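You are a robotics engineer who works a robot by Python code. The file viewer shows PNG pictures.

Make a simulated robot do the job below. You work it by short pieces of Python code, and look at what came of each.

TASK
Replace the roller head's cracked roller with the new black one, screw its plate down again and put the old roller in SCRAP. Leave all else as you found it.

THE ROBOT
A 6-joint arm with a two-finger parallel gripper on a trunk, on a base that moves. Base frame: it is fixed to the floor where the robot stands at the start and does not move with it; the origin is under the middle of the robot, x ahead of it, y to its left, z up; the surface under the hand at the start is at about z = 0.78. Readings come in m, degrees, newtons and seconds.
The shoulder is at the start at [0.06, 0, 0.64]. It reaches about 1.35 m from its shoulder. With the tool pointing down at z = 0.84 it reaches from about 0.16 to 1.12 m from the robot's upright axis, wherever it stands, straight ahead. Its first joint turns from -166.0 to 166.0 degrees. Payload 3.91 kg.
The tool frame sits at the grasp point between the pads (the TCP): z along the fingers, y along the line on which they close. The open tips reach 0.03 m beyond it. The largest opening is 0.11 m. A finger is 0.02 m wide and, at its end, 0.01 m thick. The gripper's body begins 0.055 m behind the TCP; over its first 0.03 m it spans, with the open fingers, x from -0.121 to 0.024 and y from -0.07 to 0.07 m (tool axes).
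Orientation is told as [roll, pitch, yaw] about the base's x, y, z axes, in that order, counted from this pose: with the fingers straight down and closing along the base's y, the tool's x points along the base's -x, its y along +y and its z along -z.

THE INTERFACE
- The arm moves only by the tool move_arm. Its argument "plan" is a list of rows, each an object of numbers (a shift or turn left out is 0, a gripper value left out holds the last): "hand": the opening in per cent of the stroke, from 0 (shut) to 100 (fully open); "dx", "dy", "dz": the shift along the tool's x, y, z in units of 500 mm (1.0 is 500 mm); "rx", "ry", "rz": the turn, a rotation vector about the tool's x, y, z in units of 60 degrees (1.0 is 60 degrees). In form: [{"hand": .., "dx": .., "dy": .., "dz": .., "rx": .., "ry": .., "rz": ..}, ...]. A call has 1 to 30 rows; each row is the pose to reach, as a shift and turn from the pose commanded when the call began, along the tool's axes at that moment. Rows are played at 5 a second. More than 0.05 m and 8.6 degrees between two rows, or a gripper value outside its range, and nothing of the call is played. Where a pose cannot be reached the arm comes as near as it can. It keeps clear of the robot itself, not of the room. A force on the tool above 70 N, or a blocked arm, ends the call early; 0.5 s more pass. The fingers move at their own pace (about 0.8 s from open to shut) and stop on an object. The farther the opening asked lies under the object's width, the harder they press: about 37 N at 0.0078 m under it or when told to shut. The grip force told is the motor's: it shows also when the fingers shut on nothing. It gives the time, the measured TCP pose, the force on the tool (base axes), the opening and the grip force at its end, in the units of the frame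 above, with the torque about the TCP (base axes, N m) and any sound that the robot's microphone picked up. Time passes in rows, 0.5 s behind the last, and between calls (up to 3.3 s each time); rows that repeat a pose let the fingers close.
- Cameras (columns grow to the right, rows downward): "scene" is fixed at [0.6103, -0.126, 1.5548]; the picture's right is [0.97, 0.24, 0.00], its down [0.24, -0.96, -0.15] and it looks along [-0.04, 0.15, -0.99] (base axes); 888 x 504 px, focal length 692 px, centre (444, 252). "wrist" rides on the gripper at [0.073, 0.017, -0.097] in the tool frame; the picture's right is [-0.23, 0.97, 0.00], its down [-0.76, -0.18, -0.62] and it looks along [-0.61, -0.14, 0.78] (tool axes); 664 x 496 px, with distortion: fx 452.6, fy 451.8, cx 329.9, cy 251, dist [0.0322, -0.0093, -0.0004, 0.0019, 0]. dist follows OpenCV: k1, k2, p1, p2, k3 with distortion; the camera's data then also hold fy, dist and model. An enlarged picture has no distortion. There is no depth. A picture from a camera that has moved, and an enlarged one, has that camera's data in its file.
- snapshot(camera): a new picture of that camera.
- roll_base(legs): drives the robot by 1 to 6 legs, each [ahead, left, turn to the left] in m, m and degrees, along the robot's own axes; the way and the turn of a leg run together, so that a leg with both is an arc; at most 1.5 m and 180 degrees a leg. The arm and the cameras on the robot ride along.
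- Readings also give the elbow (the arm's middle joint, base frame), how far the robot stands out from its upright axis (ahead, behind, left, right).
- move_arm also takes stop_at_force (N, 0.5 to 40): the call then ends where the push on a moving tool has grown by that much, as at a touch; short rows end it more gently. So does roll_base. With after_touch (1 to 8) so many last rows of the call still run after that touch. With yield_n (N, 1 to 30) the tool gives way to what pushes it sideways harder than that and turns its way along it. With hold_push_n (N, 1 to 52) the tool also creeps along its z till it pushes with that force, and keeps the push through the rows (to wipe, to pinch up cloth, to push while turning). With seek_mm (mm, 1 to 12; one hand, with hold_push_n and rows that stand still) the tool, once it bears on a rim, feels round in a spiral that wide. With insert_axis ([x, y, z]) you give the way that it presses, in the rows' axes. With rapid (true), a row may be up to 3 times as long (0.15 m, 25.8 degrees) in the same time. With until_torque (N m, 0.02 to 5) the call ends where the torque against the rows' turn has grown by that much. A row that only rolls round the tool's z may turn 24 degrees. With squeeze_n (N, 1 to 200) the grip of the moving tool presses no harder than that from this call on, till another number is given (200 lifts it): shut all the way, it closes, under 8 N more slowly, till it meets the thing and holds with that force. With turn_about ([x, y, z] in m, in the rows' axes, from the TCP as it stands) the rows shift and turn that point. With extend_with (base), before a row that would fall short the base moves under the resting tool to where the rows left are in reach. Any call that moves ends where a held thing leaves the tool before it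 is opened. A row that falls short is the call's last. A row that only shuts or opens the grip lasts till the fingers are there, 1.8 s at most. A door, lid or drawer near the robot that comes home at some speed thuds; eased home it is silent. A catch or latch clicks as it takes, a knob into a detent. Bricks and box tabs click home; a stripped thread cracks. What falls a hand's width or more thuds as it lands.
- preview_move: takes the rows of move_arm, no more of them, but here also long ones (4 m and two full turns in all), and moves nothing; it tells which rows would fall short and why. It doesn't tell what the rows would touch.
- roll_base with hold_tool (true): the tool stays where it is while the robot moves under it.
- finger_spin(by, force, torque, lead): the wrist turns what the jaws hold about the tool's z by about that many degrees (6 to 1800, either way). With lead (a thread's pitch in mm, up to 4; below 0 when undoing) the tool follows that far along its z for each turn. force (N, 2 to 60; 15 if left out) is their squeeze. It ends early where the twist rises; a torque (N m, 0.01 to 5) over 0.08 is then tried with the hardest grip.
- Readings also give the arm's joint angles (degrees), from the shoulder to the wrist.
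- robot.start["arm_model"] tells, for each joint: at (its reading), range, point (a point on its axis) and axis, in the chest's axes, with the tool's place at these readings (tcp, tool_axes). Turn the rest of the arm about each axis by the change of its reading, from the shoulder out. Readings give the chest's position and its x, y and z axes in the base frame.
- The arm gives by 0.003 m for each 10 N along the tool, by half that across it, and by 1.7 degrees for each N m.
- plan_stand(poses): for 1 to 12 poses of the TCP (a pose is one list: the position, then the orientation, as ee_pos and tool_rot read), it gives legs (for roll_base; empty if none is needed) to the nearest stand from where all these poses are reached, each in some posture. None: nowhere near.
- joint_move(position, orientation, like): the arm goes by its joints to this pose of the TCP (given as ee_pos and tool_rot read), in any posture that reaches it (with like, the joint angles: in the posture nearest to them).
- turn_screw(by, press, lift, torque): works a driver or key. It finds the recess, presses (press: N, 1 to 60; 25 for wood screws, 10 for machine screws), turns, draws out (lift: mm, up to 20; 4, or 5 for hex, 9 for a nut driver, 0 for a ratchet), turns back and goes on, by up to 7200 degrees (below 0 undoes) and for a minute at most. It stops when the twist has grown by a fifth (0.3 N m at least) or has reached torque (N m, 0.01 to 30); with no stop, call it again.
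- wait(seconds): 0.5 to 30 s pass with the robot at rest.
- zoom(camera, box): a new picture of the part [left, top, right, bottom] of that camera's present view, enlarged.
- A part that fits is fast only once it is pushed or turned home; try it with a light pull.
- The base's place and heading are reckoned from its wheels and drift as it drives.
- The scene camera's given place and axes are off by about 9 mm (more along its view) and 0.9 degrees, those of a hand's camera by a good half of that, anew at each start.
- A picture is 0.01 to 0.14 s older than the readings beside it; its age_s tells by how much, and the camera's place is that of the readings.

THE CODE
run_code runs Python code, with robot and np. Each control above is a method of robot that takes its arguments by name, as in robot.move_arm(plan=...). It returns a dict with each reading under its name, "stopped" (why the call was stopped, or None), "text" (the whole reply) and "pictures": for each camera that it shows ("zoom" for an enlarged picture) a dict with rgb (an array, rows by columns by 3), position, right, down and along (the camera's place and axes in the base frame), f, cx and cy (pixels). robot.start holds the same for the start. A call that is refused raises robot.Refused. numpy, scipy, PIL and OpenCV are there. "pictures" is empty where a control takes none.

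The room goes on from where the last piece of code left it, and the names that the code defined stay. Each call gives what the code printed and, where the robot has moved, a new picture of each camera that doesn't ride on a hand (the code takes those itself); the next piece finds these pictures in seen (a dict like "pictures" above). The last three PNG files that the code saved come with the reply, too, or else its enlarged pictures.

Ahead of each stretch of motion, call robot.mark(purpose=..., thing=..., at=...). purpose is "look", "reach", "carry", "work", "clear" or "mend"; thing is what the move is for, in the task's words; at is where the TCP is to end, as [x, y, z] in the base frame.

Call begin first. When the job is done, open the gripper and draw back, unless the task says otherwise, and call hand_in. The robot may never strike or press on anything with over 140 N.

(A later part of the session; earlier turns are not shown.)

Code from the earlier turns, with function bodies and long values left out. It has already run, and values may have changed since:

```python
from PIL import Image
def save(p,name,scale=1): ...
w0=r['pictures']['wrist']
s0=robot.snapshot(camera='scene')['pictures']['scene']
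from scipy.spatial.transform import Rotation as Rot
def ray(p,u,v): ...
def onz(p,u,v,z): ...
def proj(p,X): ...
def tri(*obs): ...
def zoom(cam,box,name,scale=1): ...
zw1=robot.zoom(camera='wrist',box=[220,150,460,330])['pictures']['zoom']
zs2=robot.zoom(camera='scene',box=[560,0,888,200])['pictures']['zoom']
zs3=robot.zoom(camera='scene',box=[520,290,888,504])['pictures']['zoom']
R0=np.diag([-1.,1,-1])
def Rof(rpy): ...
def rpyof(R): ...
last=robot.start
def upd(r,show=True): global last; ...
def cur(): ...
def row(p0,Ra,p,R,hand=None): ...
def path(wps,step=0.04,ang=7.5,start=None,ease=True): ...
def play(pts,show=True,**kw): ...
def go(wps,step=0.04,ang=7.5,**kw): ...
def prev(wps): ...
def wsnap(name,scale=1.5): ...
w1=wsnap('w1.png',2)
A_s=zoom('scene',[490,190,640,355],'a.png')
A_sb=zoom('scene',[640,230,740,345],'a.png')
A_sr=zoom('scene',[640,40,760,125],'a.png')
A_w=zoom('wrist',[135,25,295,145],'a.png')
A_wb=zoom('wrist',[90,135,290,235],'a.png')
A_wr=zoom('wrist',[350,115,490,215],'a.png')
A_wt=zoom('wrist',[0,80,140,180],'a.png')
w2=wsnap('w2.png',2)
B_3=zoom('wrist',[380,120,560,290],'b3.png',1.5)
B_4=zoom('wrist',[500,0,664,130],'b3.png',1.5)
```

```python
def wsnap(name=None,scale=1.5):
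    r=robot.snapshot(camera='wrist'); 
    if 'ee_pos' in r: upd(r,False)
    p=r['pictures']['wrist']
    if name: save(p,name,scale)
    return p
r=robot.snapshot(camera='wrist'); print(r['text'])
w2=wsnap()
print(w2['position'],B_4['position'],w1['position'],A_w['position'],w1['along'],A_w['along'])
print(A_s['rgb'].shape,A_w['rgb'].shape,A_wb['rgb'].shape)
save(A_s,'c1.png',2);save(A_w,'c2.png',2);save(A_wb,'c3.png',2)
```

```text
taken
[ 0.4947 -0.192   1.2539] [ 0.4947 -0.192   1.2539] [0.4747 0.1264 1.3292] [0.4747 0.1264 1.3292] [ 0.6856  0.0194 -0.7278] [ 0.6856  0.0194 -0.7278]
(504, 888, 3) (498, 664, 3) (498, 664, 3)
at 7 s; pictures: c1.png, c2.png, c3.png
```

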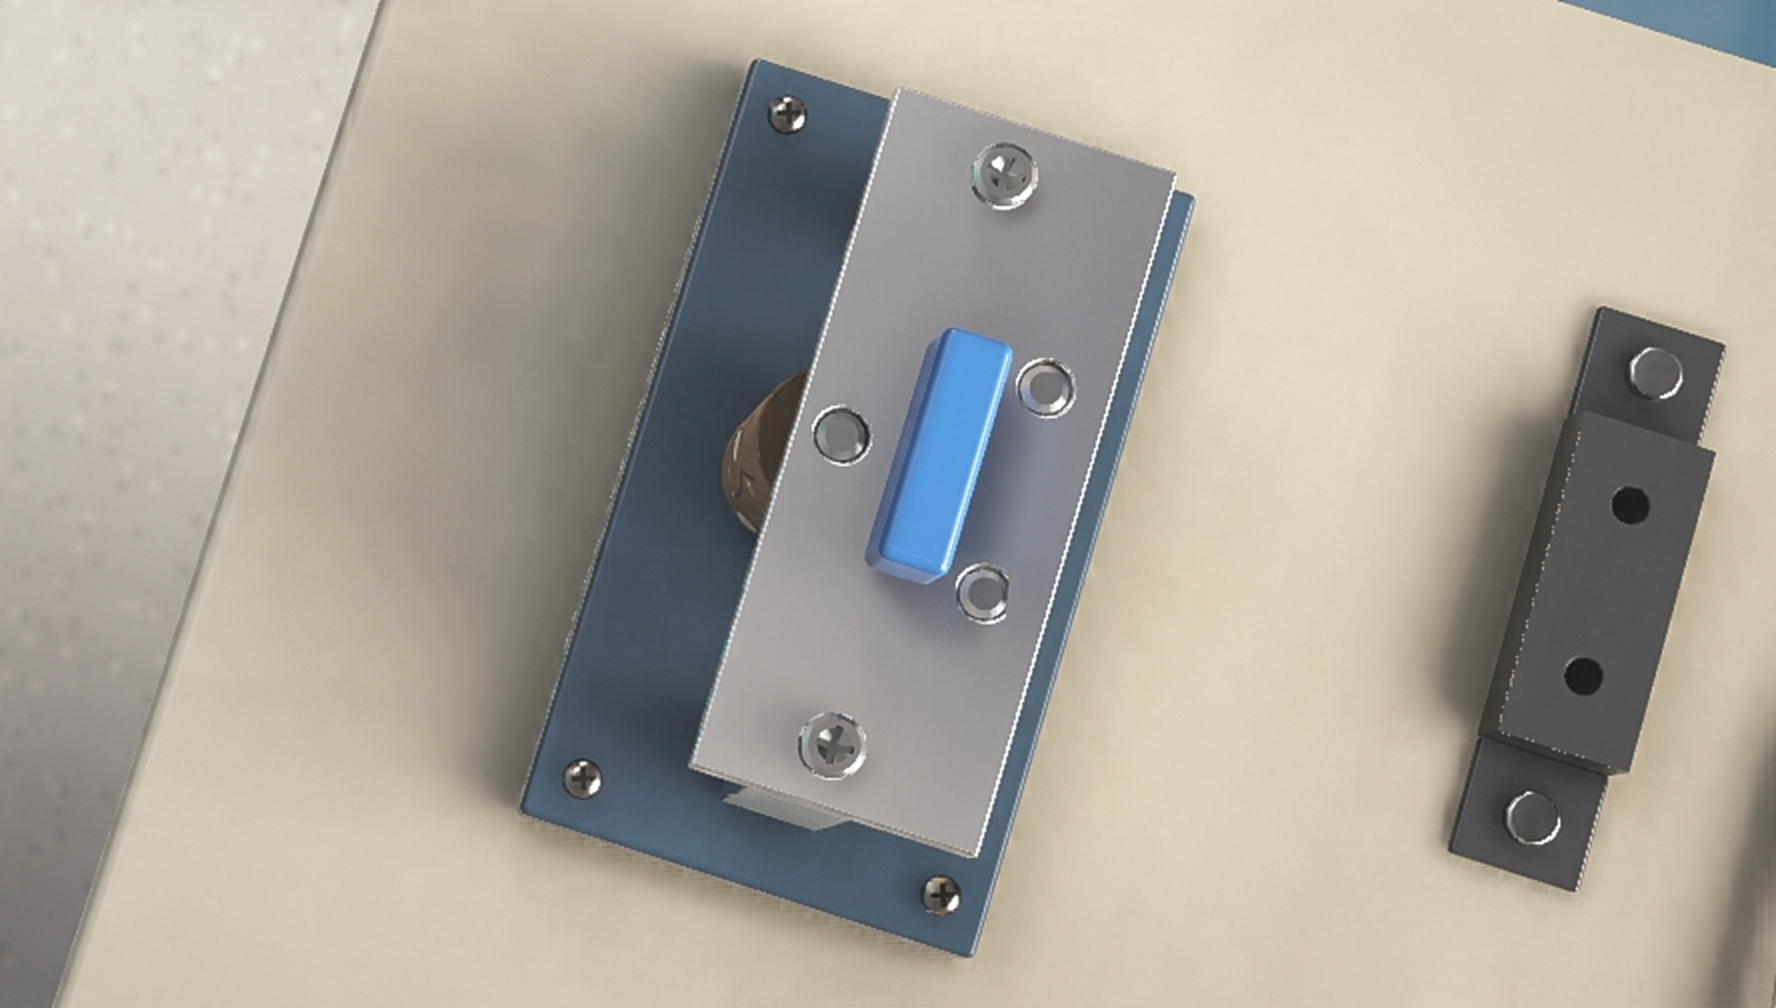

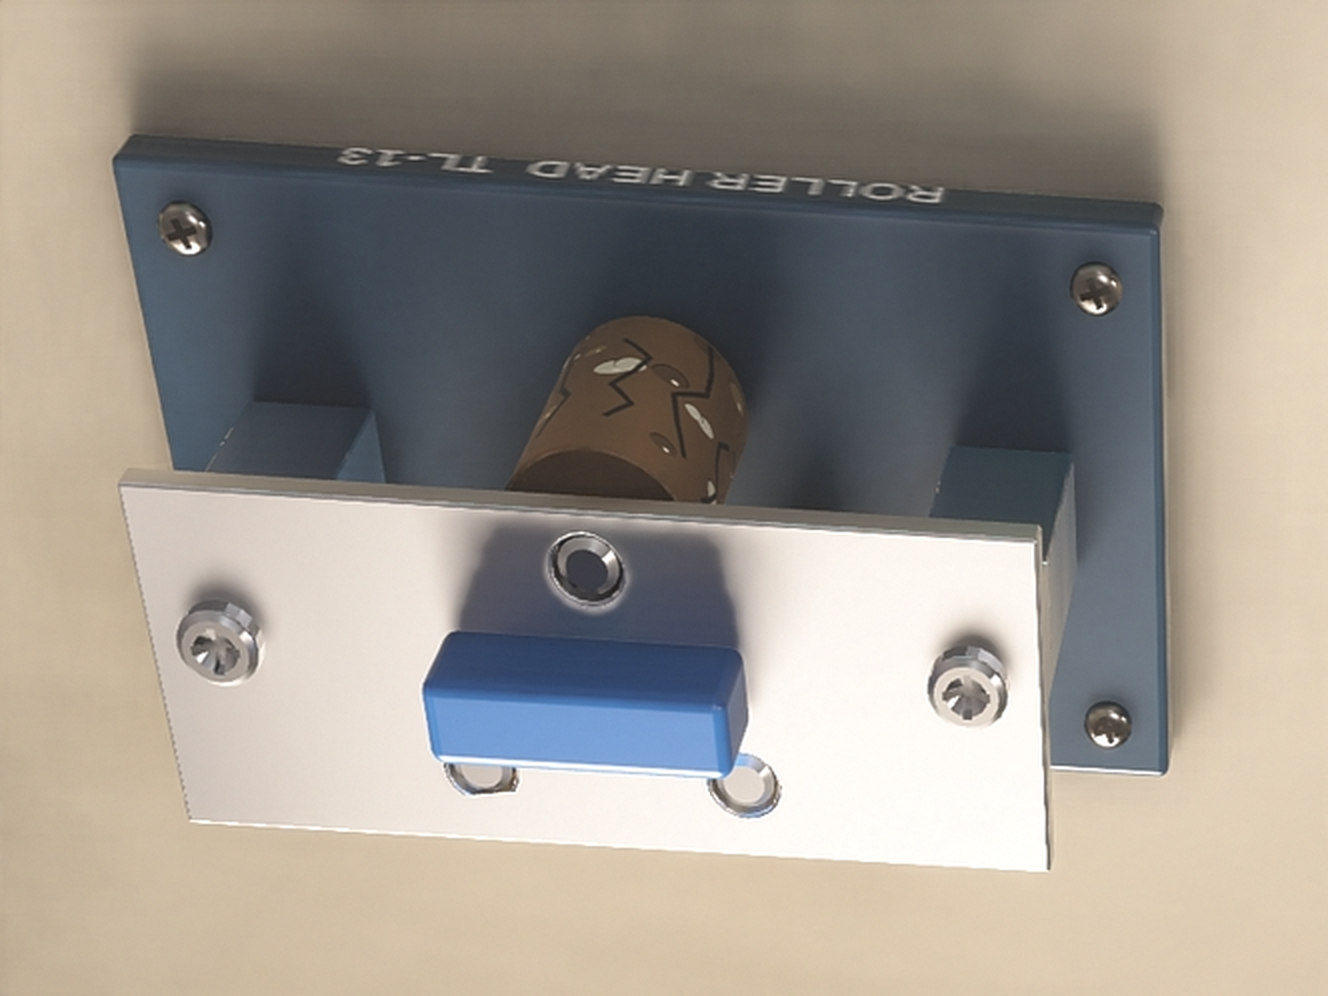

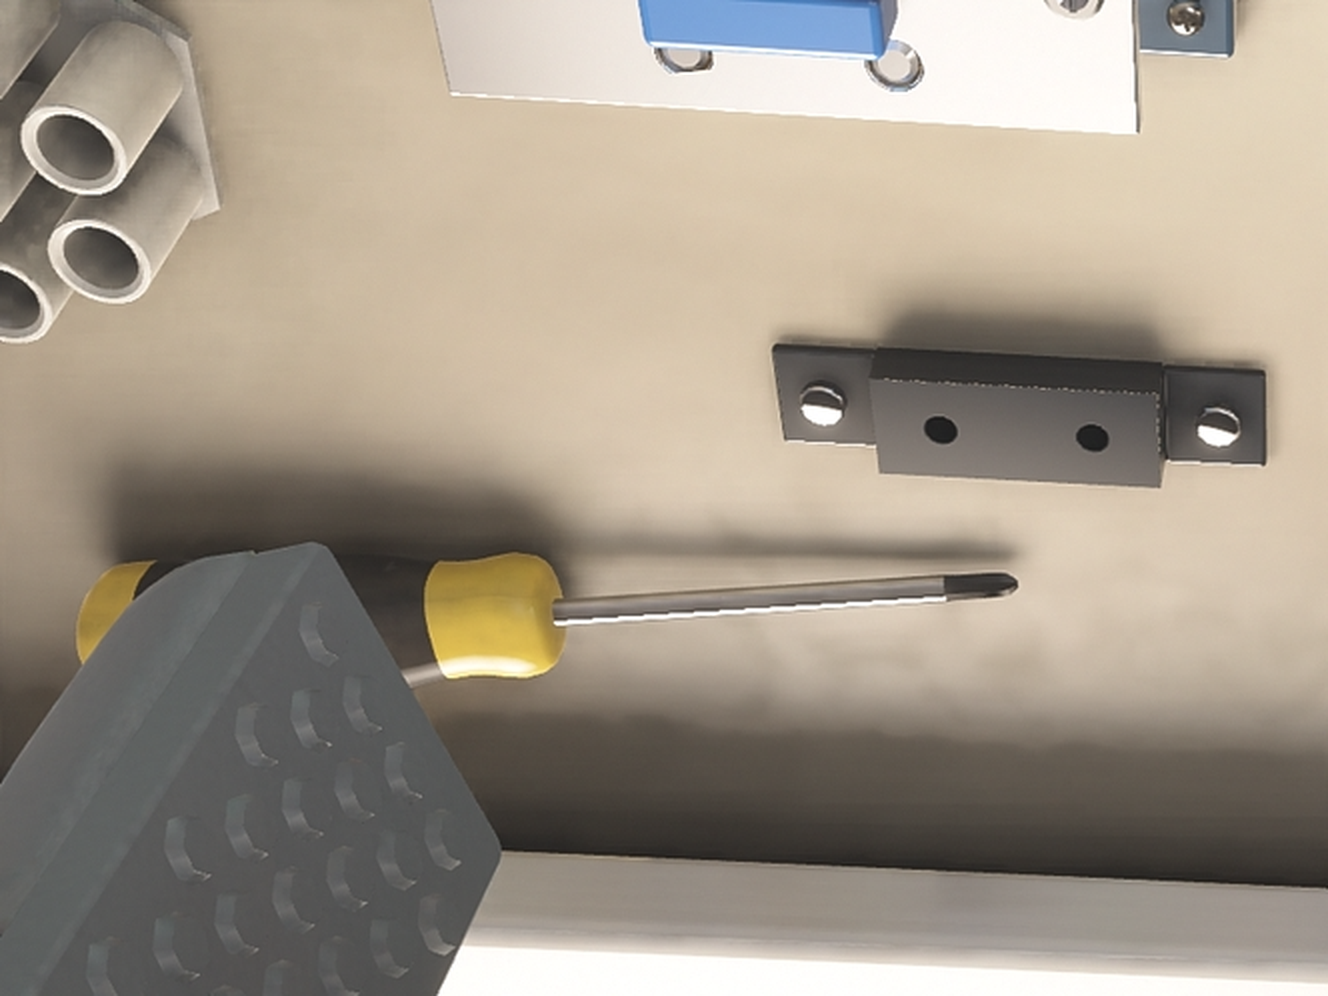

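```python
def side(ps,name,scale=1):
    ims=[Image.fromarray(p['rgb']) for p in ps]; W=sum(i.width for i in ims);H=max(i.height for i in ims)
    o=Image.new('RGB',(W,H));x=0
    for i in ims: o.paste(i,(x,0)); print('x0',x,i.size); x+=i.width
    o.resize((int(W*scale),int(H*scale)),Image.LANCZOS).save(name)
side([A_sb,A_sr],'c1.png'); side([A_wr,B_3],'c2.png'); save(zw1,'c3.png',2)
```

```text
x0 0 (888, 504)
x0 888 (888, 504)
x0 0 (664, 498)
x0 664 (664, 498)
at 7 s; pictures: c1.png, c2.png, c3.png
```

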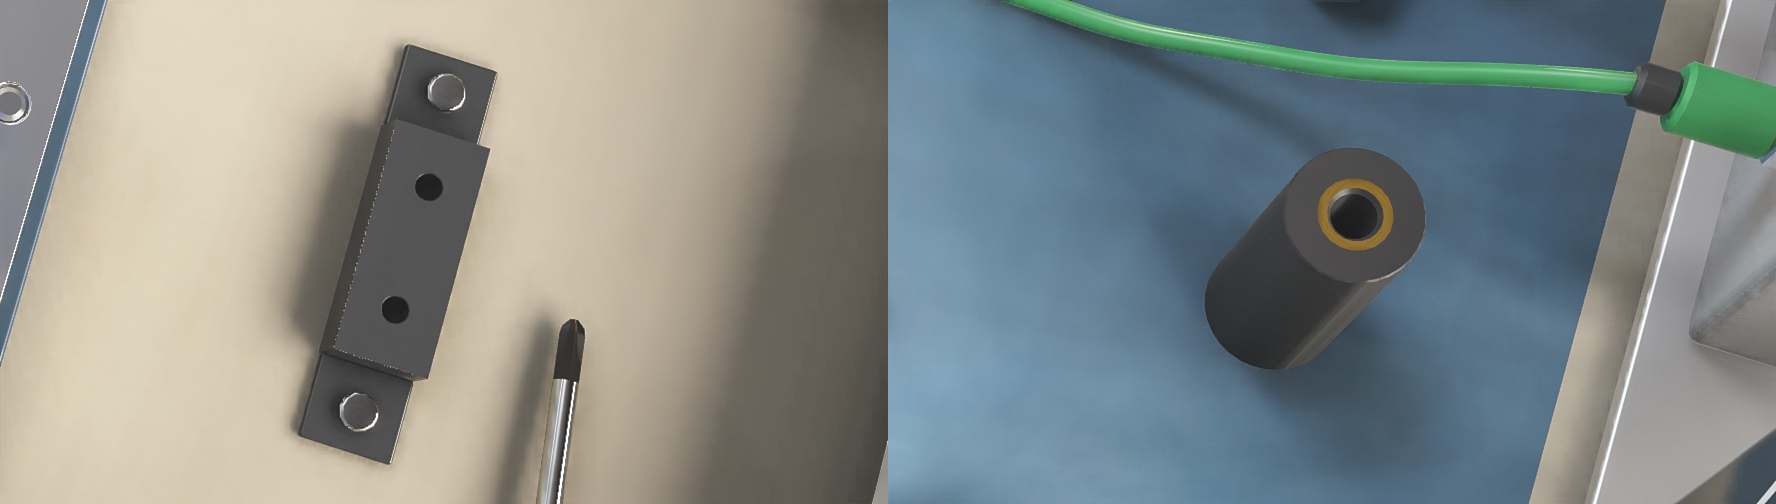

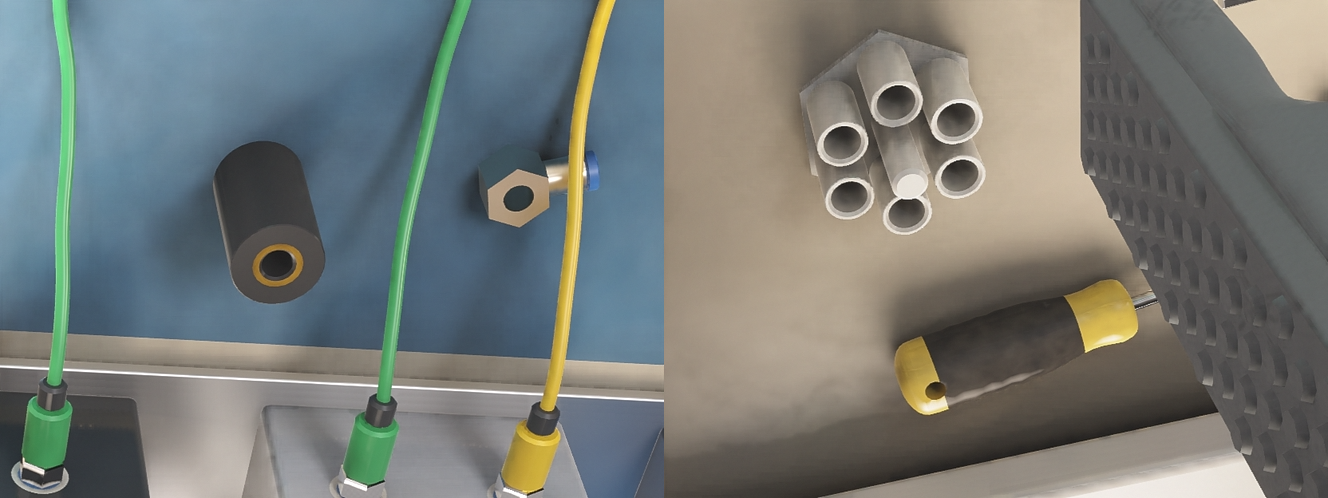

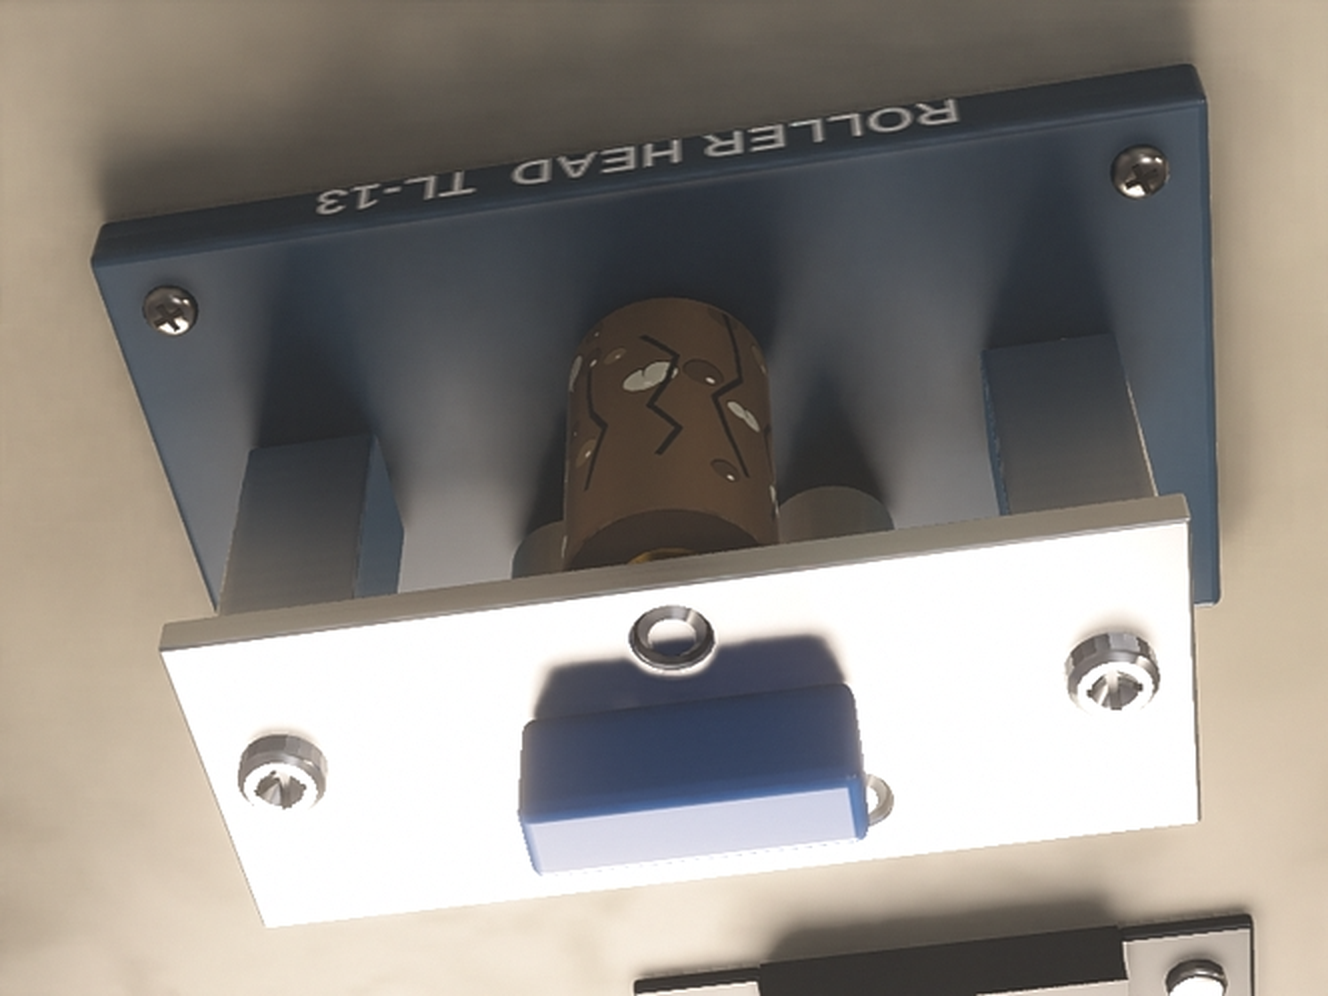

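```python
from scipy.optimize import least_squares
print(r.keys())
def CR(p): return np.array([p['right'],p['down'],p['along']]).T
for p,pos,rot in [(w0,[0.5821,0.0171,0.9712],[0,-.1,-.1]),(w1,[0.5561,0.1285,1.241],[-0.1,-4.7,13.6]),(w2,[0.5668,-0.2199,1.1584],[0.3,-0.4,-7.4])]:
    R=Rof(rot); print(R.T@(p['position']-pos),(R.T@CR(p)).T.ravel())
OBS=[]
def add(p,sc,view,**pts):
    for k,(u,v) in pts.items(): OBS.append((k,p,(u+.5)/sc-.5,(v+.5)/sc-.5,view))
add(A_s,2,'s',sR=(834,744),sL=(1006,174),pin=(842,435),pinL=(1046,388),pinR=(984,594),bNR=(583,778),bNL=(788,113),bFR=(942,895),pNR=(692,765),pFR=(977,856),pNL=(899,88),pFL=(1176,173),h1=(1631,505),h2=(1584,676),kL=(1657,372),kR=(1534,817))
add(A_w,2,'1',sR=(214,652),sL=(966,698),pin=(587,569),pinL=(745,786),bNR=(182,233),bNL=(1095,294),bFL=(1107,728),pNR=(120,485),pFR=(190,822),pNL=(1036,541),pFL=(1048,870))
add(A_wb,2,'1',h1=(1092,438),h2=(940,430),kL=(1217,430),kR=(822,408),dtip=(1018,583))
add(zw1,2,'0',sR=(280,788),sL=(1114,688),pin=(672,637),bNR=(168,316),bNL=(1141,177),pNR=(161,652),pFR=(266,926),pNL=(1188,520),pFL=(1198,820))
add(B_4,1.5,'2',sR=(396,523),pin=(742,333),pinR=(601,558),bNR=(183,231),bFR=(199,603),pNR=(323,403),pFR=(327,694))
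add(A_sb,1,'s',dtip=(573,320)); add(A_sr,1,'s',newtop=(1356-888,214)); add(A_wr,1,'1',newtop=(278,264),hexn=(518,198))
add(zs2,1,'s',hexn=(425,70)); add(zs3,1,'s',tpost=(185,366)); add(A_wt,1,'1',tpost=(376,326)); add(B_3,1,'2',tpost=(910-664,185)); add(w0,1.5,'0',tpost=(238,535),h1=(613,506),h2=(561,511)); add(w2,2,'2',h1=(1257,319))
CAL=dict(w=np.zeros(6),s=np.zeros(6))
def cor(p,c=None,cam=None,dv=None):
    if c is None: c=CAL['s' if abs(p['position'][2]-1.5548)<1e-3 else 'w']
    M=CR(p); U,_,Vt=np.linalg.svd(M); M=U@Vt
    if dv is not None: c=c+dv
    M2=M@Rot.from_rotvec(c[3:]).as_matrix(); q=dict(p); q['position']=np.array(p['position'])+M@c[:3]; q['right'],q['down'],q['along']=M2.T
    return q
PRI={}
def BA(show=True):
    global PT
    names=sorted({o[0] for o in OBS if len({q[4] for q in OBS if q[0]==o[0]})>1}); views=sorted({o[4] for o in OBS}-{'s'})
    X0=[tri(*[(o[1],o[2],o[3]) for o in OBS if o[0]==n])[0] for n in names]
    nv=len(views)
    def f(x,det=False):
        res=[];cache={}
        for k,p,u,v,vw in OBS:
            if k not in names: continue
            if id(p) not in cache: cache[id(p)]=cor(p,x[6:12]) if vw=='s' else cor(p,x[:6],dv=x[12+6*views.index(vw):18+6*views.index(vw)])
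            i=12+6*nv+3*names.index(k)
            e=(proj(cache[id(p)],x[i:i+3])-[u,v])/(0.8 if p.get('dist') is None else 0.5); res+=list(e)
            if det and np.abs(e).max()>2: print('big',k,vw,e)
        res+=list(x[:3]/0.003)+list(x[3:6]/0.005)+list(x[6:9]/0.007)+list(x[9:12]/0.01)
        for j in range(nv): res+=list(x[12+6*j:15+6*j]/0.0004)+list(x[15+6*j:18+6*j]/0.001)
        for (k,ax),(val,sg) in PRI.items(): res.append((x[12+6*nv+3*names.index(k)+ax]-val)/sg)
        return np.array(res)
    s=least_squares(f,np.r_[np.zeros(12+6*nv),np.ravel(X0)],x_scale=0.001); f(s.x,True)
    sd=np.sqrt(np.diag(np.linalg.inv(s.jac.T@s.jac)))
    CAL['w']=s.x[:6];CAL['s']=s.x[6:12]; PT={n:s.x[12+6*nv+3*i:15+6*nv+3*i] for i,n in enumerate(names)}
    print('cost',s.cost,len(s.fun),CAL,sd[:6]); 
    if show:
        for j,v in enumerate(views): print(v,s.x[12+6*j:18+6*j])
        for i,n in enumerate(names): print(n,PT[n],sd[12+6*nv+3*i:15+6*nv+3*i])
BA()
```

```text
dict_keys(['stopped', 'text', 'taken', 'pictures'])
[ 0.0731  0.0161 -0.0957] [-0.2263  0.974  -0.0013 -0.7615 -0.1778 -0.6234 -0.6074 -0.1401  0.782 ]
[ 0.0721  0.0169 -0.0945] [-0.2254  0.9743 -0.     -0.7605 -0.1759 -0.6252 -0.609  -0.141   0.7806]
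[ 0.0744  0.0189 -0.0959] [-0.2291  0.9734  0.0008 -0.7622 -0.1788 -0.6222 -0.6055 -0.1432  0.7828]
cost 15.892563001054958 148 {'w': array([ 0.0016,  0.0023, -0.0016, -0.0078, -0.0123, -0.0008]), 's': array([ 0.0033,  0.0006,  0.0126, -0.005 , -0.0075, -0.0055])} [0.0024 0.0024 0.0026 0.0025 0.0027 0.0023]
0 [ 0.0002  0.0001 -0.0002 -0.0004  0.0003 -0.0002]
1 [ 0.     -0.     -0.0001  0.0001  0.0002  0.0002]
2 [-0.0002  0.      0.0002 -0.     -0.0009  0.    ]
bFR [ 0.7372 -0.07    0.7979] [0.0029 0.0029 0.0032]
bNL [0.6802 0.0594 0.7977] [0.0028 0.0028 0.0031]
bNR [ 0.672  -0.0657  0.7976] [0.0027 0.0027 0.003 ]
dtip [0.884  0.0045 0.789 ] [0.0032 0.0032 0.0033]
h1 [0.8405 0.0268 0.7968] [0.0031 0.0031 0.0032]
h2 [ 0.8385 -0.005   0.7965] [0.0031 0.0031 0.0032]
hexn [0.8051 0.3076 0.7981] [0.0033 0.0032 0.0036]
kL [0.8421 0.0526 0.7913] [0.0031 0.0031 0.0033]
kR [ 0.8368 -0.0306  0.7906] [0.0031 0.0031 0.0033]
newtop [0.8079 0.2357 0.8275] [0.0032 0.0031 0.0033]
pFL [0.7402 0.0521 0.85  ] [0.0028 0.0029 0.003 ]
pFR [ 0.7326 -0.0662  0.8501] [0.0028 0.0029 0.003 ]
pNL [0.6924 0.0552 0.8501] [0.0027 0.0028 0.003 ]
pNR [ 0.6846 -0.063   0.8503] [0.0027 0.0028 0.003 ]
pin [ 0.696  -0.0044  0.8504] [0.0027 0.0028 0.003 ]
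pinL [0.7271 0.0116 0.8503] [0.0028 0.0028 0.0031]
pinR [ 0.7245 -0.0245  0.8506] [0.0028 0.0028 0.0031]
sL [0.7124 0.0442 0.8538] [0.0028 0.0028 0.003 ]
sR [ 0.7057 -0.055   0.8539] [0.0027 0.0028 0.003 ]
tpost [ 0.7689 -0.1736  0.838 ] [0.0029 0.003  0.0031]
at 7 s; pictures: none, as the robot has not moved
```

```python
def line2(p,a,b,q,c,d):
    o1,d1=ray(cor(p),*a);_,d2=ray(cor(p),*b);n=np.cross(d1,d2)
    out=[]
    for e in (c,d):
        o,dd=ray(cor(q),*e); out.append(o+dd*((o1-o)@n)/(dd@n))
    return out
print('sill bottom',line2(zs3,(682,0),(559,500),A_wb,(250,425),(663,443)))
print('sill top',line2(zs3,(720,0),(594,500),A_wb,(235,472),(663,490)))
print('table edge',line2(A_s,(192,0),(30,503),w0,(100/1.5,196/1.5),(900/1.5,47/1.5)))
def T(*obs): return tri(*[(cor(p),u,v) for p,u,v in obs])
print('tab',T((A_s,948/2,450/2),(A_w,579/2,733/2),(zw1,695/2,826/2),(B_4,790/1.5,470/1.5)))
print('cup',T((zs2,776,306),(w1,718/2,561/2)))
print('cupvac top near R',T((zs2,581,383),(w1,672/2,482/2)),T((zs2,652,249),(w1,768/2,485/2)))
print('valve top near R',T((zs2,681,157),(w1,838/2,486/2)))
print('green plugs',T((zs2,495,342),(A_wr,52,395)),T((zs2,550,138),(A_wr,381,410)))
print('mat',T((s0,712.5,201),(w1,636/2,359/2)))
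print('sign at x=.95',[ (lambda o,d:o+d*(0.945-o[0])/d[0])(*ray(cor(w1),u/2,v/2)) for u,v in [(681,611),(686,700),(775,470)]])
F1=zoom('wrist',[90,170,210,260],'a.png');F2=zoom('wrist',[470,100,590,190],'a.png'); side([F1,F2],'a.png',1.3)
```

```text
sill bottom [array([ 0.9485, -0.1221,  0.8063]), array([0.9605, 0.0697, 0.8065])]
sill top [array([ 0.9484, -0.1208,  0.8381]), array([0.9636, 0.0711, 0.8351])]
table edge [array([ 0.5907, -0.1601,  0.7964]), array([0.6113, 0.1647, 0.7875])]
tab (array([ 0.711 , -0.0051,  0.8669]), [0.0004, 0.0, 0.0007, 0.0008])
cup (array([0.9102, 0.1701, 0.9335]), [0.0003, 0.0003])
cupvac top near R (array([0.8587, 0.1375, 0.9098]), [0.0032, 0.0032]) (array([0.8816, 0.2033, 0.8903]), [0.0009, 0.0009])
valve top near R (array([0.8919, 0.2516, 0.8788]), [0.0024, 0.0024])
green plugs (array([0.8477, 0.1747, 0.8336]), [0.0002, 0.0002]) (array([0.854 , 0.27  , 0.8328]), [0.0002, 0.0002])
mat (array([0.8573, 0.1159, 0.7818]), [0.0005, 0.0005])
sign at x=.95 [array([0.945 , 0.1461, 0.9463]), array([0.945 , 0.1475, 1.0161]), array([0.945 , 0.2228, 0.8053])]
x0 0 (664, 498)
x0 664 (664, 498)
at 7 s; pictures: a.png
```

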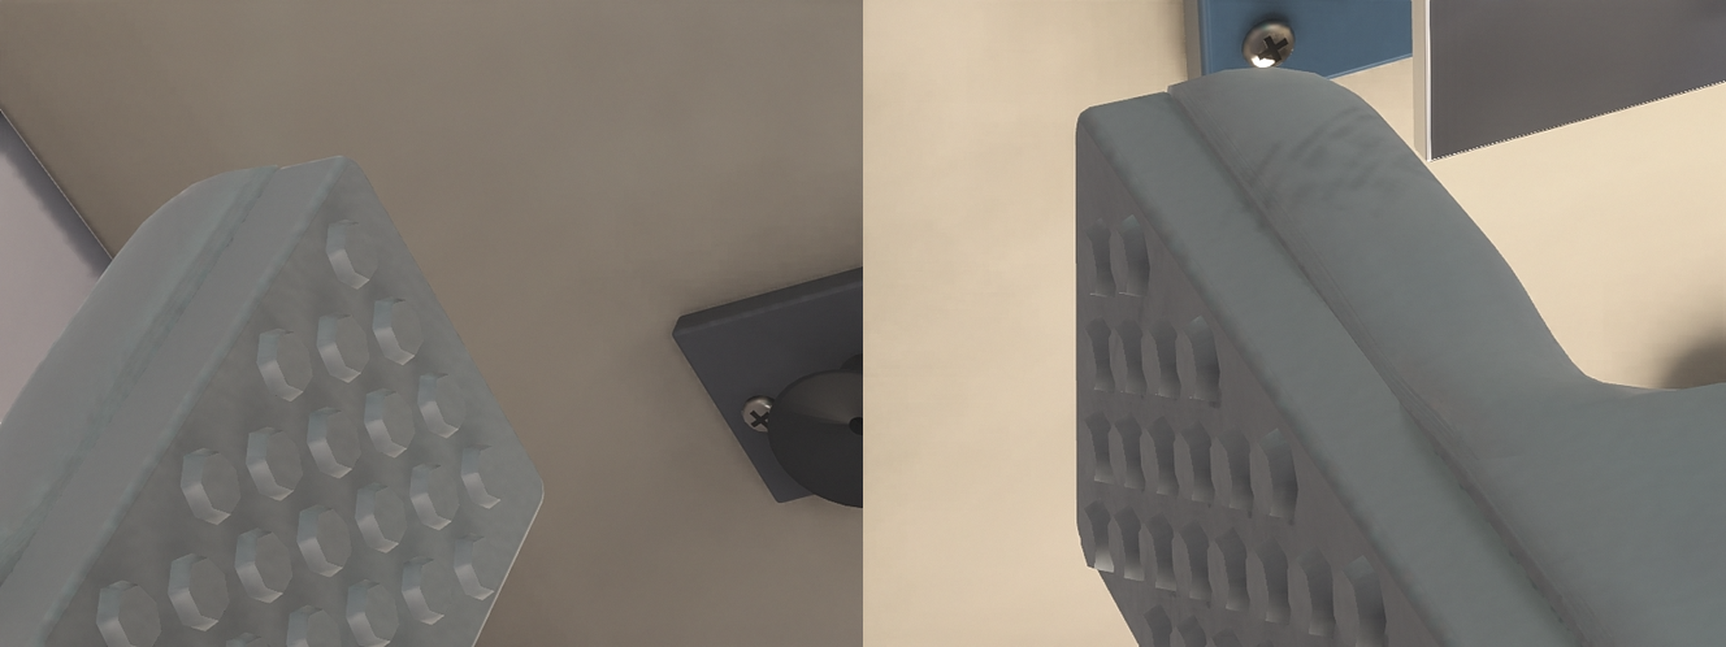

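```python
a_=np.radians(13.1);t_=np.radians(38.57)
rt=np.array([-np.sin(a_),np.cos(a_),0]);al=np.array([-np.cos(a_)*np.sin(t_),-np.sin(a_)*np.sin(t_),np.cos(t_)]);MC=np.array([rt,np.cross(al,rt),al]).T; PC=np.array([0.073,0.017,-0.097])
def toolpose(p):
    U,_,Vt=np.linalg.svd(CR(p)); R=U@Vt@MC.T; return np.array(p['position'])-R@PC,R
def intool(p):
    q=dict(p);q['position']=PC;q['right'],q['down'],q['along']=MC.T;return q
def ony(p,u,v,y,ax=1):
    o,d=ray(p,u,v); return o+d*(y-o[ax])/d[ax]
FO=[(F1,350/1.3,153/1.3,1,-1,.1098),(F1,547/1.3,490/1.3,-1,-1,.1098),(F2,1077/1.3-664,112/1.3,1,1,.1098),(F2,1077/1.3-664,535/1.3,-1,1,.1098)]
for p,u,v,sx,sy,w in FO: print(ony(intool(p),u,v,sy*w/2),ony(cor(intool(p)),u,v,sy*w/2))
for p in (w0,w1,w2): t,R=toolpose(p); print(t,rpyof(R))
```

```text
[ 0.017  -0.0549  0.0207] [ 0.016  -0.0549  0.0163]
[-0.0014 -0.0549  0.021 ] [-0.0021 -0.0549  0.0162]
[0.0082 0.0549 0.0377] [0.005  0.0549 0.0375]
[-0.0127  0.0549  0.0379] [-0.0168  0.0549  0.0381]
[0.5821 0.0163 0.9699] [ 0.0737 -0.1074 -0.0816]
[0.5574 0.1288 1.2387] [-0.1361 -4.8172 13.6739]
[ 0.5654 -0.218   1.1572] [ 0.2749 -0.2998 -7.54  ]
at 7 s; pictures: none, as the robot has not moved
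```

```python
def BA(show=True):
    global PT,DV
    names=sorted({o[0] for o in OBS if len({q[4] for q in OBS if q[0]==o[0]})>1}); views=sorted({o[4] for o in OBS}-{'s'})
    X0=[tri(*[(cor(o[1]),o[2],o[3]) for o in OBS if o[0]==n])[0] for n in names]
    nv=len(views); FT=[(intool(o[0]),)+tuple(o[1:]) for o in FO]
    def f(x,det=False):
        res=[];cache={}
        for k,p,u,v,vw in OBS:
            if k not in names: continue
            if id(p) not in cache: cache[id(p)]=cor(p,x[6:12]) if vw=='s' else cor(p,x[:6],dv=x[12+6*views.index(vw):18+6*views.index(vw)])
            i=12+6*nv+3*names.index(k)
            e=(proj(cache[id(p)],x[i:i+3])-[u,v])/(0.8 if p.get('dist') is None else 0.5); res+=list(e)
            if det and np.abs(e).max()>2: print('big',k,vw,e)
        for p,u,v,sx,sy,w in FT:
            e=(proj(cor(p,x[:6]),[sx*x[-1],sy*(w/2+x[-3]),x[-2]])-[u,v])/3; res+=list(e)
            if det: print('finger',e)
        res+=[(x[-1]-0.01)/0.0005,(x[-2]-0.03)/0.001,x[-3]/0.0005]
        res+=list(x[:3]/0.003)+list(x[3:6]/0.005)+list(x[6:9]/0.007)+list(x[9:12]/0.01)
        for j in range(nv): res+=list(x[12+6*j:15+6*j]/0.0004)+list(x[15+6*j:18+6*j]/0.001)
        for (k,ax),(val,sg) in PRI.items(): res.append((x[12+6*nv+3*names.index(k)+ax]-val)/sg)
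        return np.array(res)
    s=least_squares(f,np.r_[CAL['w'],CAL['s'],np.zeros(6*nv),np.ravel(X0),0,0.03,0.01],x_scale=0.001); f(s.x,True)
    sd=np.sqrt(np.diag(np.linalg.inv(s.jac.T@s.jac)))
    CAL['w']=s.x[:6];CAL['s']=s.x[6:12]; PT={n:s.x[12+6*nv+3*i:15+6*nv+3*i] for i,n in enumerate(names)}; DV={v:s.x[12+6*j:18+6*j] for j,v in enumerate(views)}
    print('cost',s.cost,len(s.fun),CAL,sd[:6],s.x[-3:]); 
    if show:
        for j,v in enumerate(views): print(v,s.x[12+6*j:18+6*j])
        for i,n in enumerate(names): print(n,PT[n],sd[12+6*nv+3*i:15+6*nv+3*i])
BA()
```

```text
finger [0.3767 0.3783]
finger [0.0101 0.3414]
finger [-0.308  -0.5472]
finger [ 0.0297 -0.1048]
cost 21.63380002654371 159 {'w': array([ 0.006 , -0.0002,  0.0033, -0.0086, -0.0097, -0.0045]), 's': array([ 0.007 , -0.0025,  0.0178, -0.0057, -0.0076, -0.0098])} [0.0004 0.0007 0.0013 0.0023 0.0021 0.0012] [0.0006 0.0293 0.0097]
0 [ 0.0002 -0.     -0.0002 -0.0002  0.0003 -0.0002]
1 [-0.0001 -0.0001 -0.0001  0.0003 -0.0001  0.0002]
2 [-0.0001  0.0001  0.0002 -0.0004 -0.0008  0.0003]
bFR [ 0.7403 -0.0652  0.7922] [0.0012 0.0008 0.002 ]
bNL [0.6826 0.0642 0.7918] [0.0011 0.0007 0.0018]
bNR [ 0.6749 -0.0611  0.7917] [0.001  0.0007 0.0017]
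dtip [0.8871 0.01   0.7833] [0.0015 0.001  0.0021]
h1 [0.8433 0.0322 0.7911] [0.0013 0.0009 0.0019]
h2 [0.8415 0.0004 0.7908] [0.0013 0.0009 0.0019]
hexn [0.8067 0.3133 0.7922] [0.0017 0.0011 0.0025]
kL [0.8449 0.0581 0.7855] [0.0014 0.0009 0.0021]
kR [ 0.8399 -0.0253  0.7849] [0.0013 0.0009 0.0021]
newtop [0.8097 0.2413 0.8216] [0.0014 0.0009 0.0021]
pFL [0.7427 0.0571 0.8442] [0.0011 0.0007 0.0017]
pFR [ 0.7356 -0.0614  0.8444] [0.001  0.0007 0.0016]
pNL [0.6949 0.0601 0.8442] [0.001  0.0006 0.0017]
pNR [ 0.6875 -0.0584  0.8445] [0.001  0.0007 0.0016]
pin [0.6987 0.0004 0.8446] [0.001  0.0007 0.0016]
pinL [0.7298 0.0165 0.8445] [0.0011 0.0007 0.0018]
pinR [ 0.7274 -0.0196  0.8448] [0.0011 0.0007 0.0018]
sL [0.7149 0.0491 0.848 ] [0.0011 0.0007 0.0017]
sR [ 0.7086 -0.0503  0.8482] [0.001  0.0007 0.0016]
tpost [ 0.7725 -0.1688  0.8324] [0.0011 0.0009 0.0017]
at 7 s; pictures: none, as the robot has not moved
```

```python
POSE=None
def here():
    global POSE
    p=robot.snapshot(camera='wrist')['pictures']['wrist']; POSE=toolpose(p); return POSE
def cur(): return here()
def st():
    t,R=here(); print('at',t,rpyof(R).round(2))
YAW=-3.5; RD=Rof([0,0,YAW])
robot.mark(purpose='reach',thing='right screw of the plate',at=[0.7086,-0.0503,0.875])
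go([([0.70,-0.06,0.96],RD,0.024),([0.7086,-0.0503,0.900],RD,0.024)])
st()
```

```text
t 9.2 pos [0.7099, -0.0508, 0.9031] rot [-0.1, 0.1, -3.5] F [-0.2, -0.3, -0.1] T [0.02, -0.02, 0.02] w 0.0236 g 0.0 q [4.4, 6.3, 0.0, 100.4, -0.1, 73.2, -0.9] stop: None {"joints allow a turn about the tool's z of": [170.0, -170.0]}
at [ 0.7098 -0.0494  0.9033] [-0.02  0.13 -3.52]
at 9 s; pictures: scene
```

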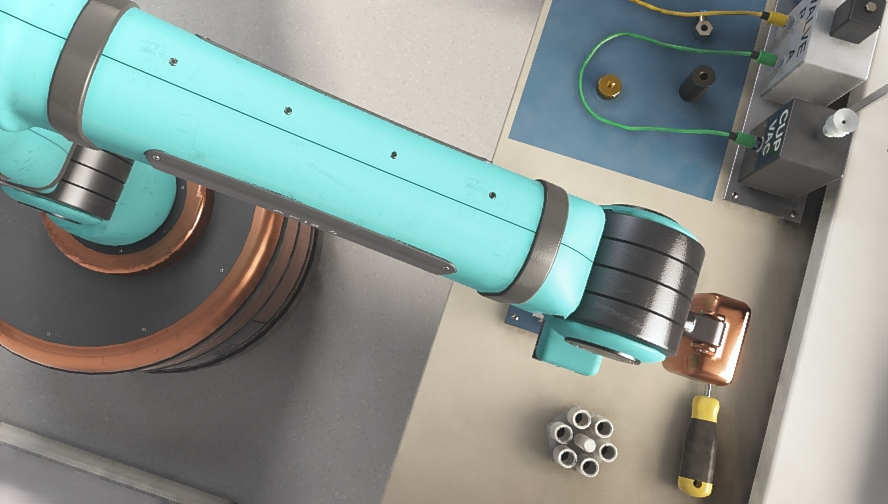

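```python
st(); w3=wsnap('w.png',2)
C_1=zoom('wrist',[250,100,410,220],'z1.png',2)
C_2=zoom('wrist',[380,0,664,213],'z2.png',2)
for k in ['sR','pin','pNR','pFR','bNR','pinR']: print(k,proj(cor(w3),PT[k])*2,proj(cor(C_1),PT[k])*2,proj(cor(C_2),PT[k])*2)
```

```text
at [ 0.7098 -0.0494  0.9033] [-0.02  0.13 -3.52]
sR [629.2684 288.6636] [536.7959 366.3132] [-296.3726  669.459 ]
pin [906.7851 142.4323] [1679.844  -231.4265] [351.3871 330.7229]
pNR [545.6898 180.2679] [190.7258 -80.7325] [-492.4888  416.1204]
pFR [619.1627 413.5592] [494.9482 884.467 ] [-320.0875  963.0942]
bNR [538.9216  33.4777] [ 163.7536 -681.0205] [-507.7738   75.9402]
pinR [817.1249 326.3008] [1314.9611  523.4634] [144.6098 758.5153]
at 9 s; pictures: w.png, z1.png, z2.png
```

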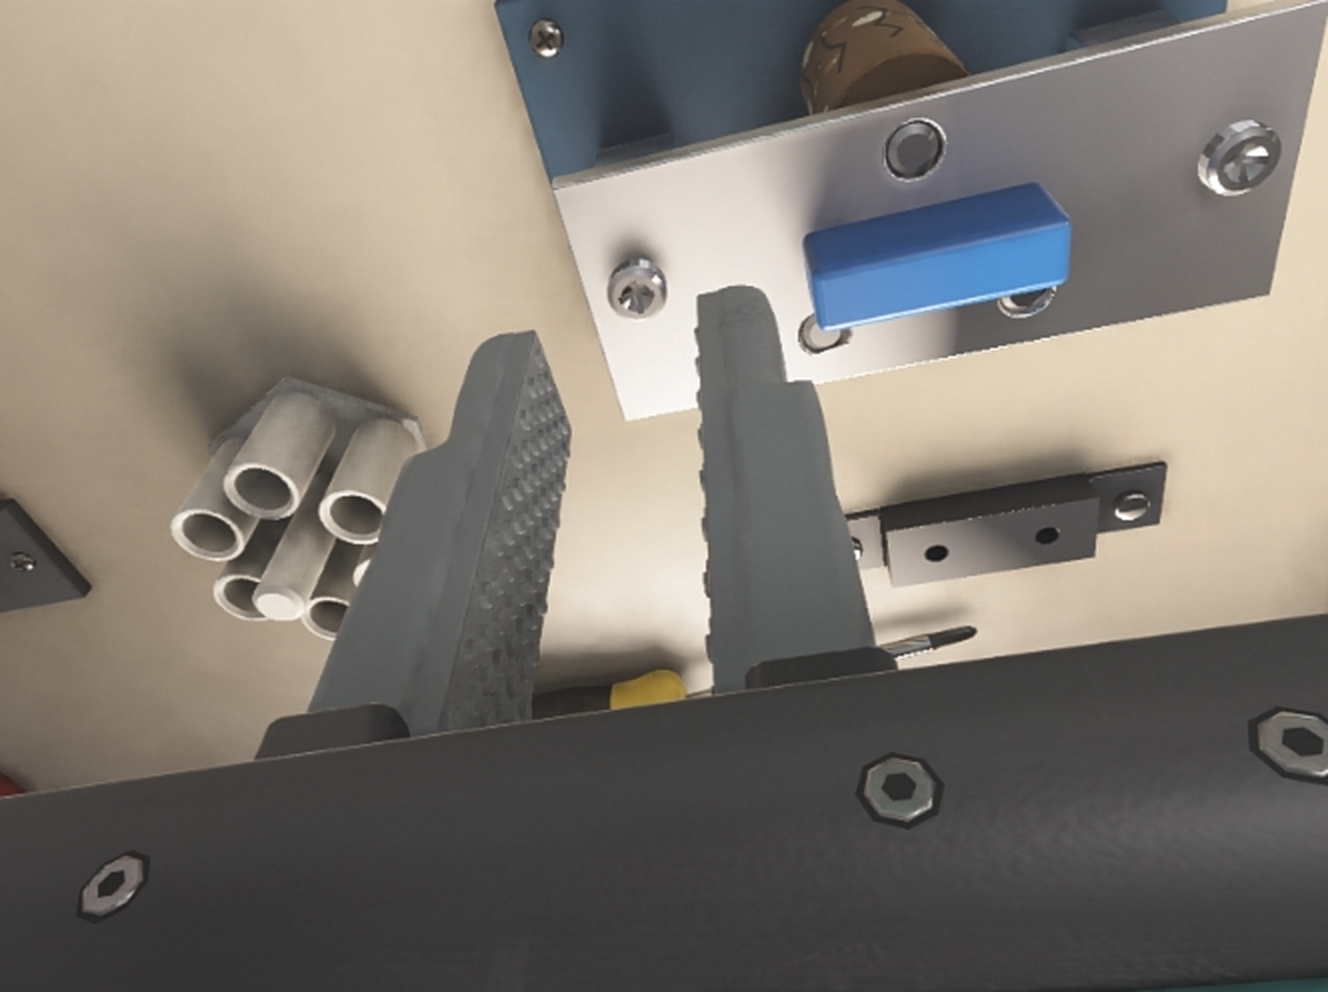

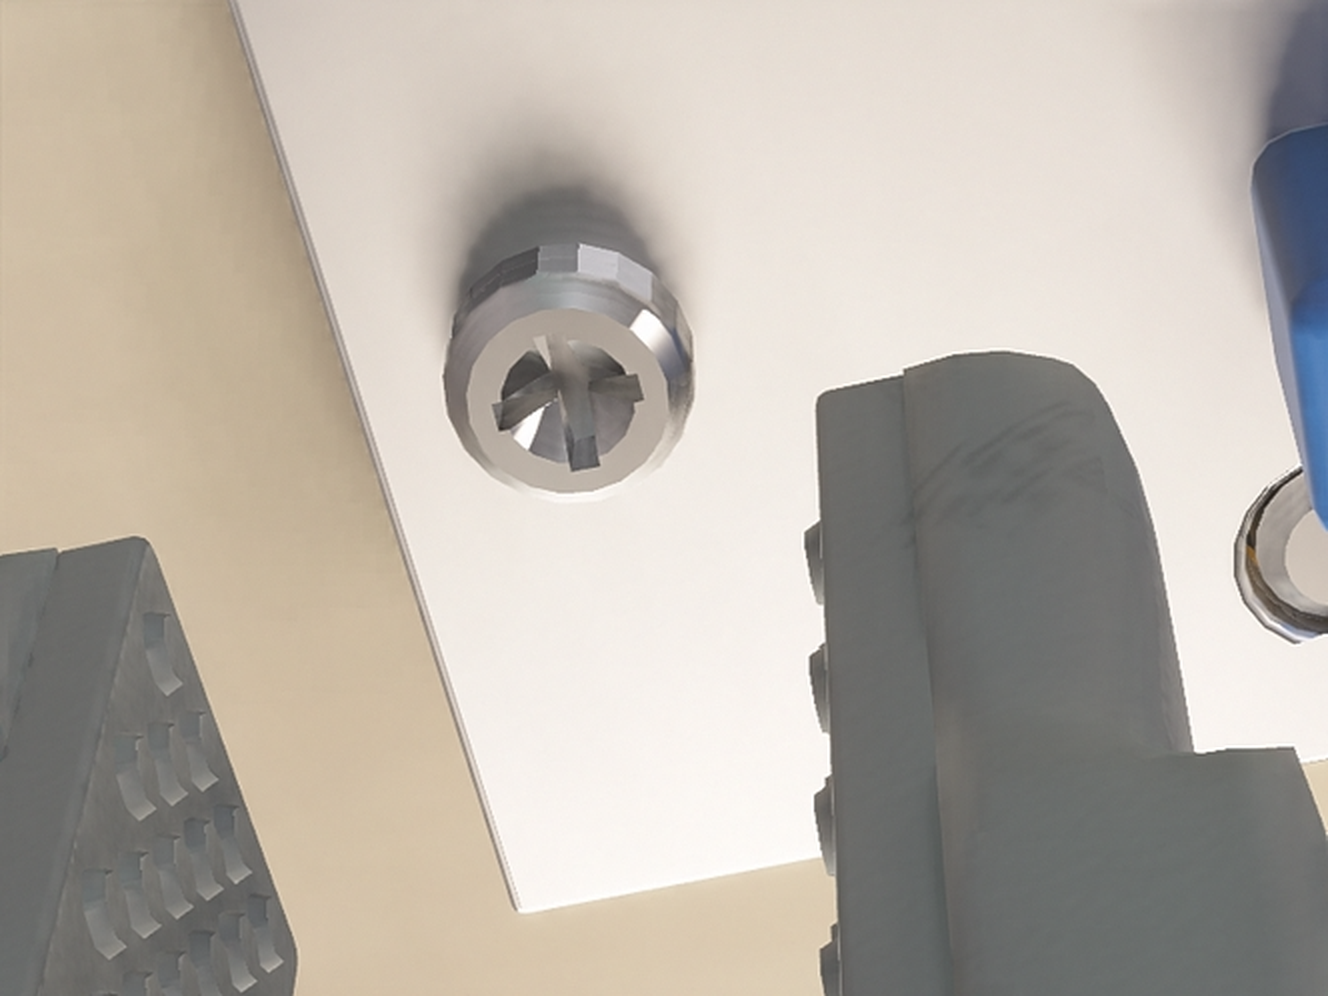

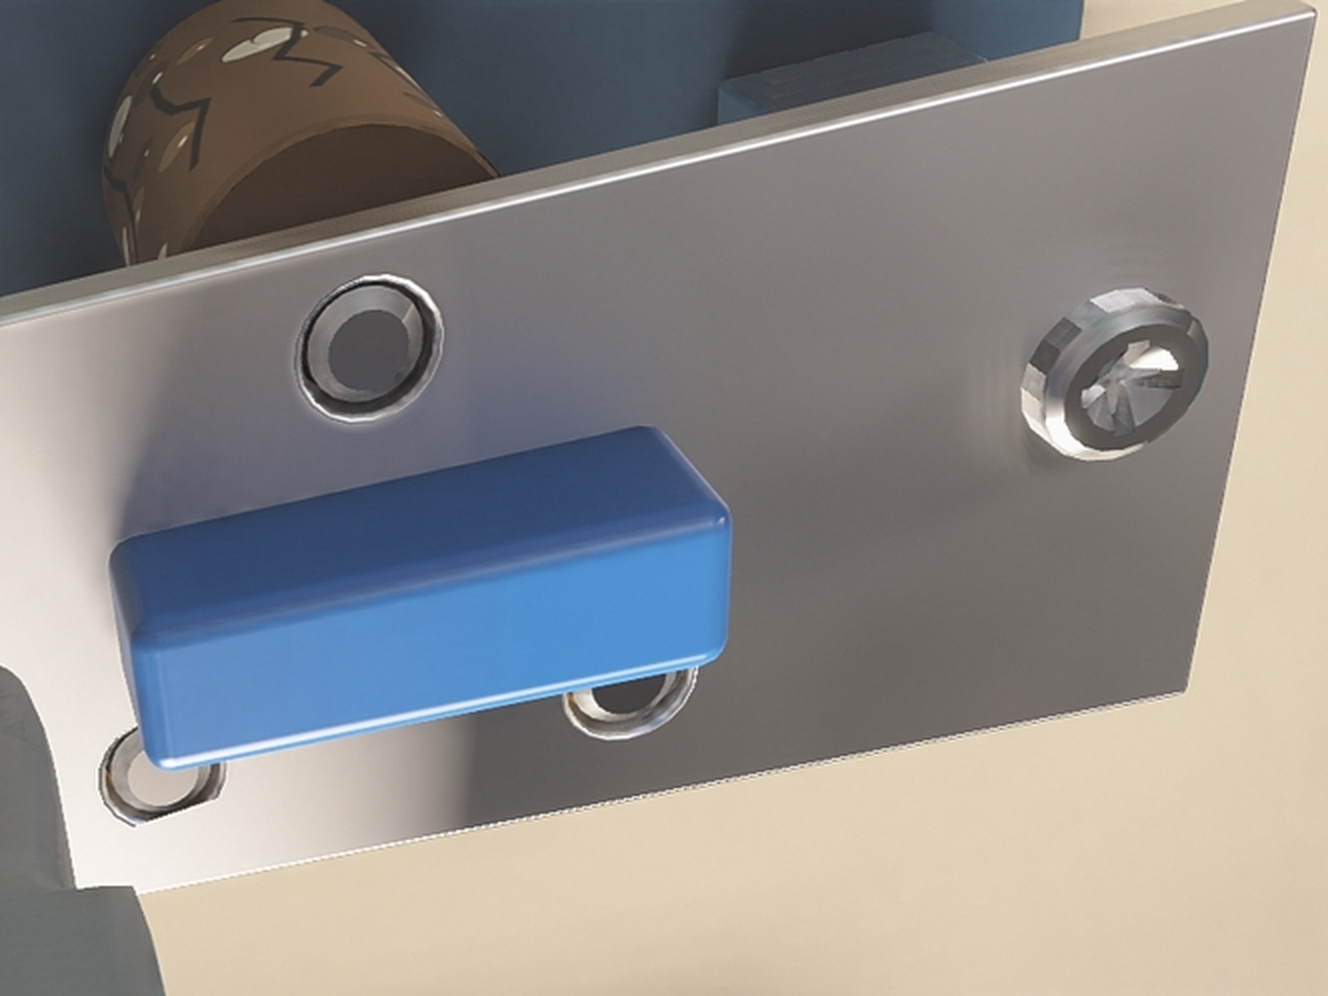

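```python
add(C_1,2,'3',sR=(568,401),pFR=(518,912))
add(C_2,2,'3',pin=(369,350),sL=(1131,386),pFL=(1185,692),pNL=(1315,11),pinR=(165,773))
add(w3,2,'3',bNR=(546,39),pNR=(555,186),h1=(1047,535),h2=(936,553),kL=(1132,506),tpost=(278,604),dtip=(977,631))
FO+=[(C_1,148/2,533/2,1,-1,.0236),(C_1,299/2,952/2,-1,-1,.0236),(C_1,817/2,391/2,1,1,.0236)]
BA()
print(onz(cor(C_1),568/2,401/2,PT['sR'][2]))
```

```text
finger [0.3229 0.1421]
finger [ 0.0197 -0.0337]
finger [-0.174  -0.5384]
finger [-0.0637 -0.309 ]
finger [0.011  0.0387]
finger [0.1021 0.7027]
finger [-0.1579  0.2972]
cost 38.58503401066474 199 {'w': array([ 0.0058, -0.0005,  0.0028, -0.0119, -0.008 , -0.0041]), 's': array([ 0.0072, -0.0016,  0.0167, -0.004 , -0.0068, -0.0127])} [0.0002 0.0006 0.0009 0.0016 0.0015 0.0012] [0.0007 0.0292 0.0097]
0 [ 0.0005  0.0003 -0.0001 -0.0007  0.001   0.0001]
1 [-0.0001 -0.0001 -0.0003  0.0005 -0.0001 -0.0001]
2 [ 0.      0.0002  0.0003 -0.0002 -0.0003  0.0005]
3 [-0.0003 -0.0004  0.0001 -0.0001 -0.001  -0.0003]
bFR [ 0.7412 -0.0645  0.7934] [0.0007 0.0005 0.0015]
bNL [0.6832 0.0648 0.7933] [0.0006 0.0004 0.0013]
bNR [ 0.6759 -0.0605  0.7927] [0.0005 0.0004 0.0012]
dtip [0.8869 0.011  0.7869] [0.0009 0.0006 0.0014]
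h1 [0.8438 0.0332 0.793 ] [0.0008 0.0005 0.0014]
h2 [0.842  0.0013 0.7929] [0.0008 0.0005 0.0014]
hexn [0.8061 0.3133 0.7957] [0.0012 0.0008 0.002 ]
kL [0.8455 0.0591 0.7867] [0.0008 0.0006 0.0014]
kR [ 0.8404 -0.0243  0.7869] [0.0008 0.0006 0.0016]
newtop [0.8094 0.2417 0.8245] [0.0009 0.0006 0.0016]
pFL [0.7433 0.0578 0.8458] [0.0006 0.0004 0.0012]
pFR [ 0.7363 -0.0608  0.8457] [0.0005 0.0004 0.0012]
pNL [0.6954 0.0607 0.8456] [0.0005 0.0004 0.0012]
pNR [ 0.6883 -0.0577  0.8454] [0.0005 0.0004 0.0012]
pin [0.6995 0.0009 0.8457] [0.0005 0.0004 0.0012]
pinL [0.7304 0.0172 0.8459] [0.0006 0.0004 0.0013]
pinR [ 0.7283 -0.0187  0.8455] [0.0006 0.0004 0.0013]
sL [0.7153 0.0498 0.8496] [0.0005 0.0004 0.0012]
sR [ 0.7096 -0.0497  0.8493] [0.0005 0.0004 0.0012]
tpost [ 0.7735 -0.1681  0.8333] [0.0006 0.0005 0.0012]
[ 0.7101 -0.0493  0.8493]
at 9 s; pictures: none, as the robot has not moved
```

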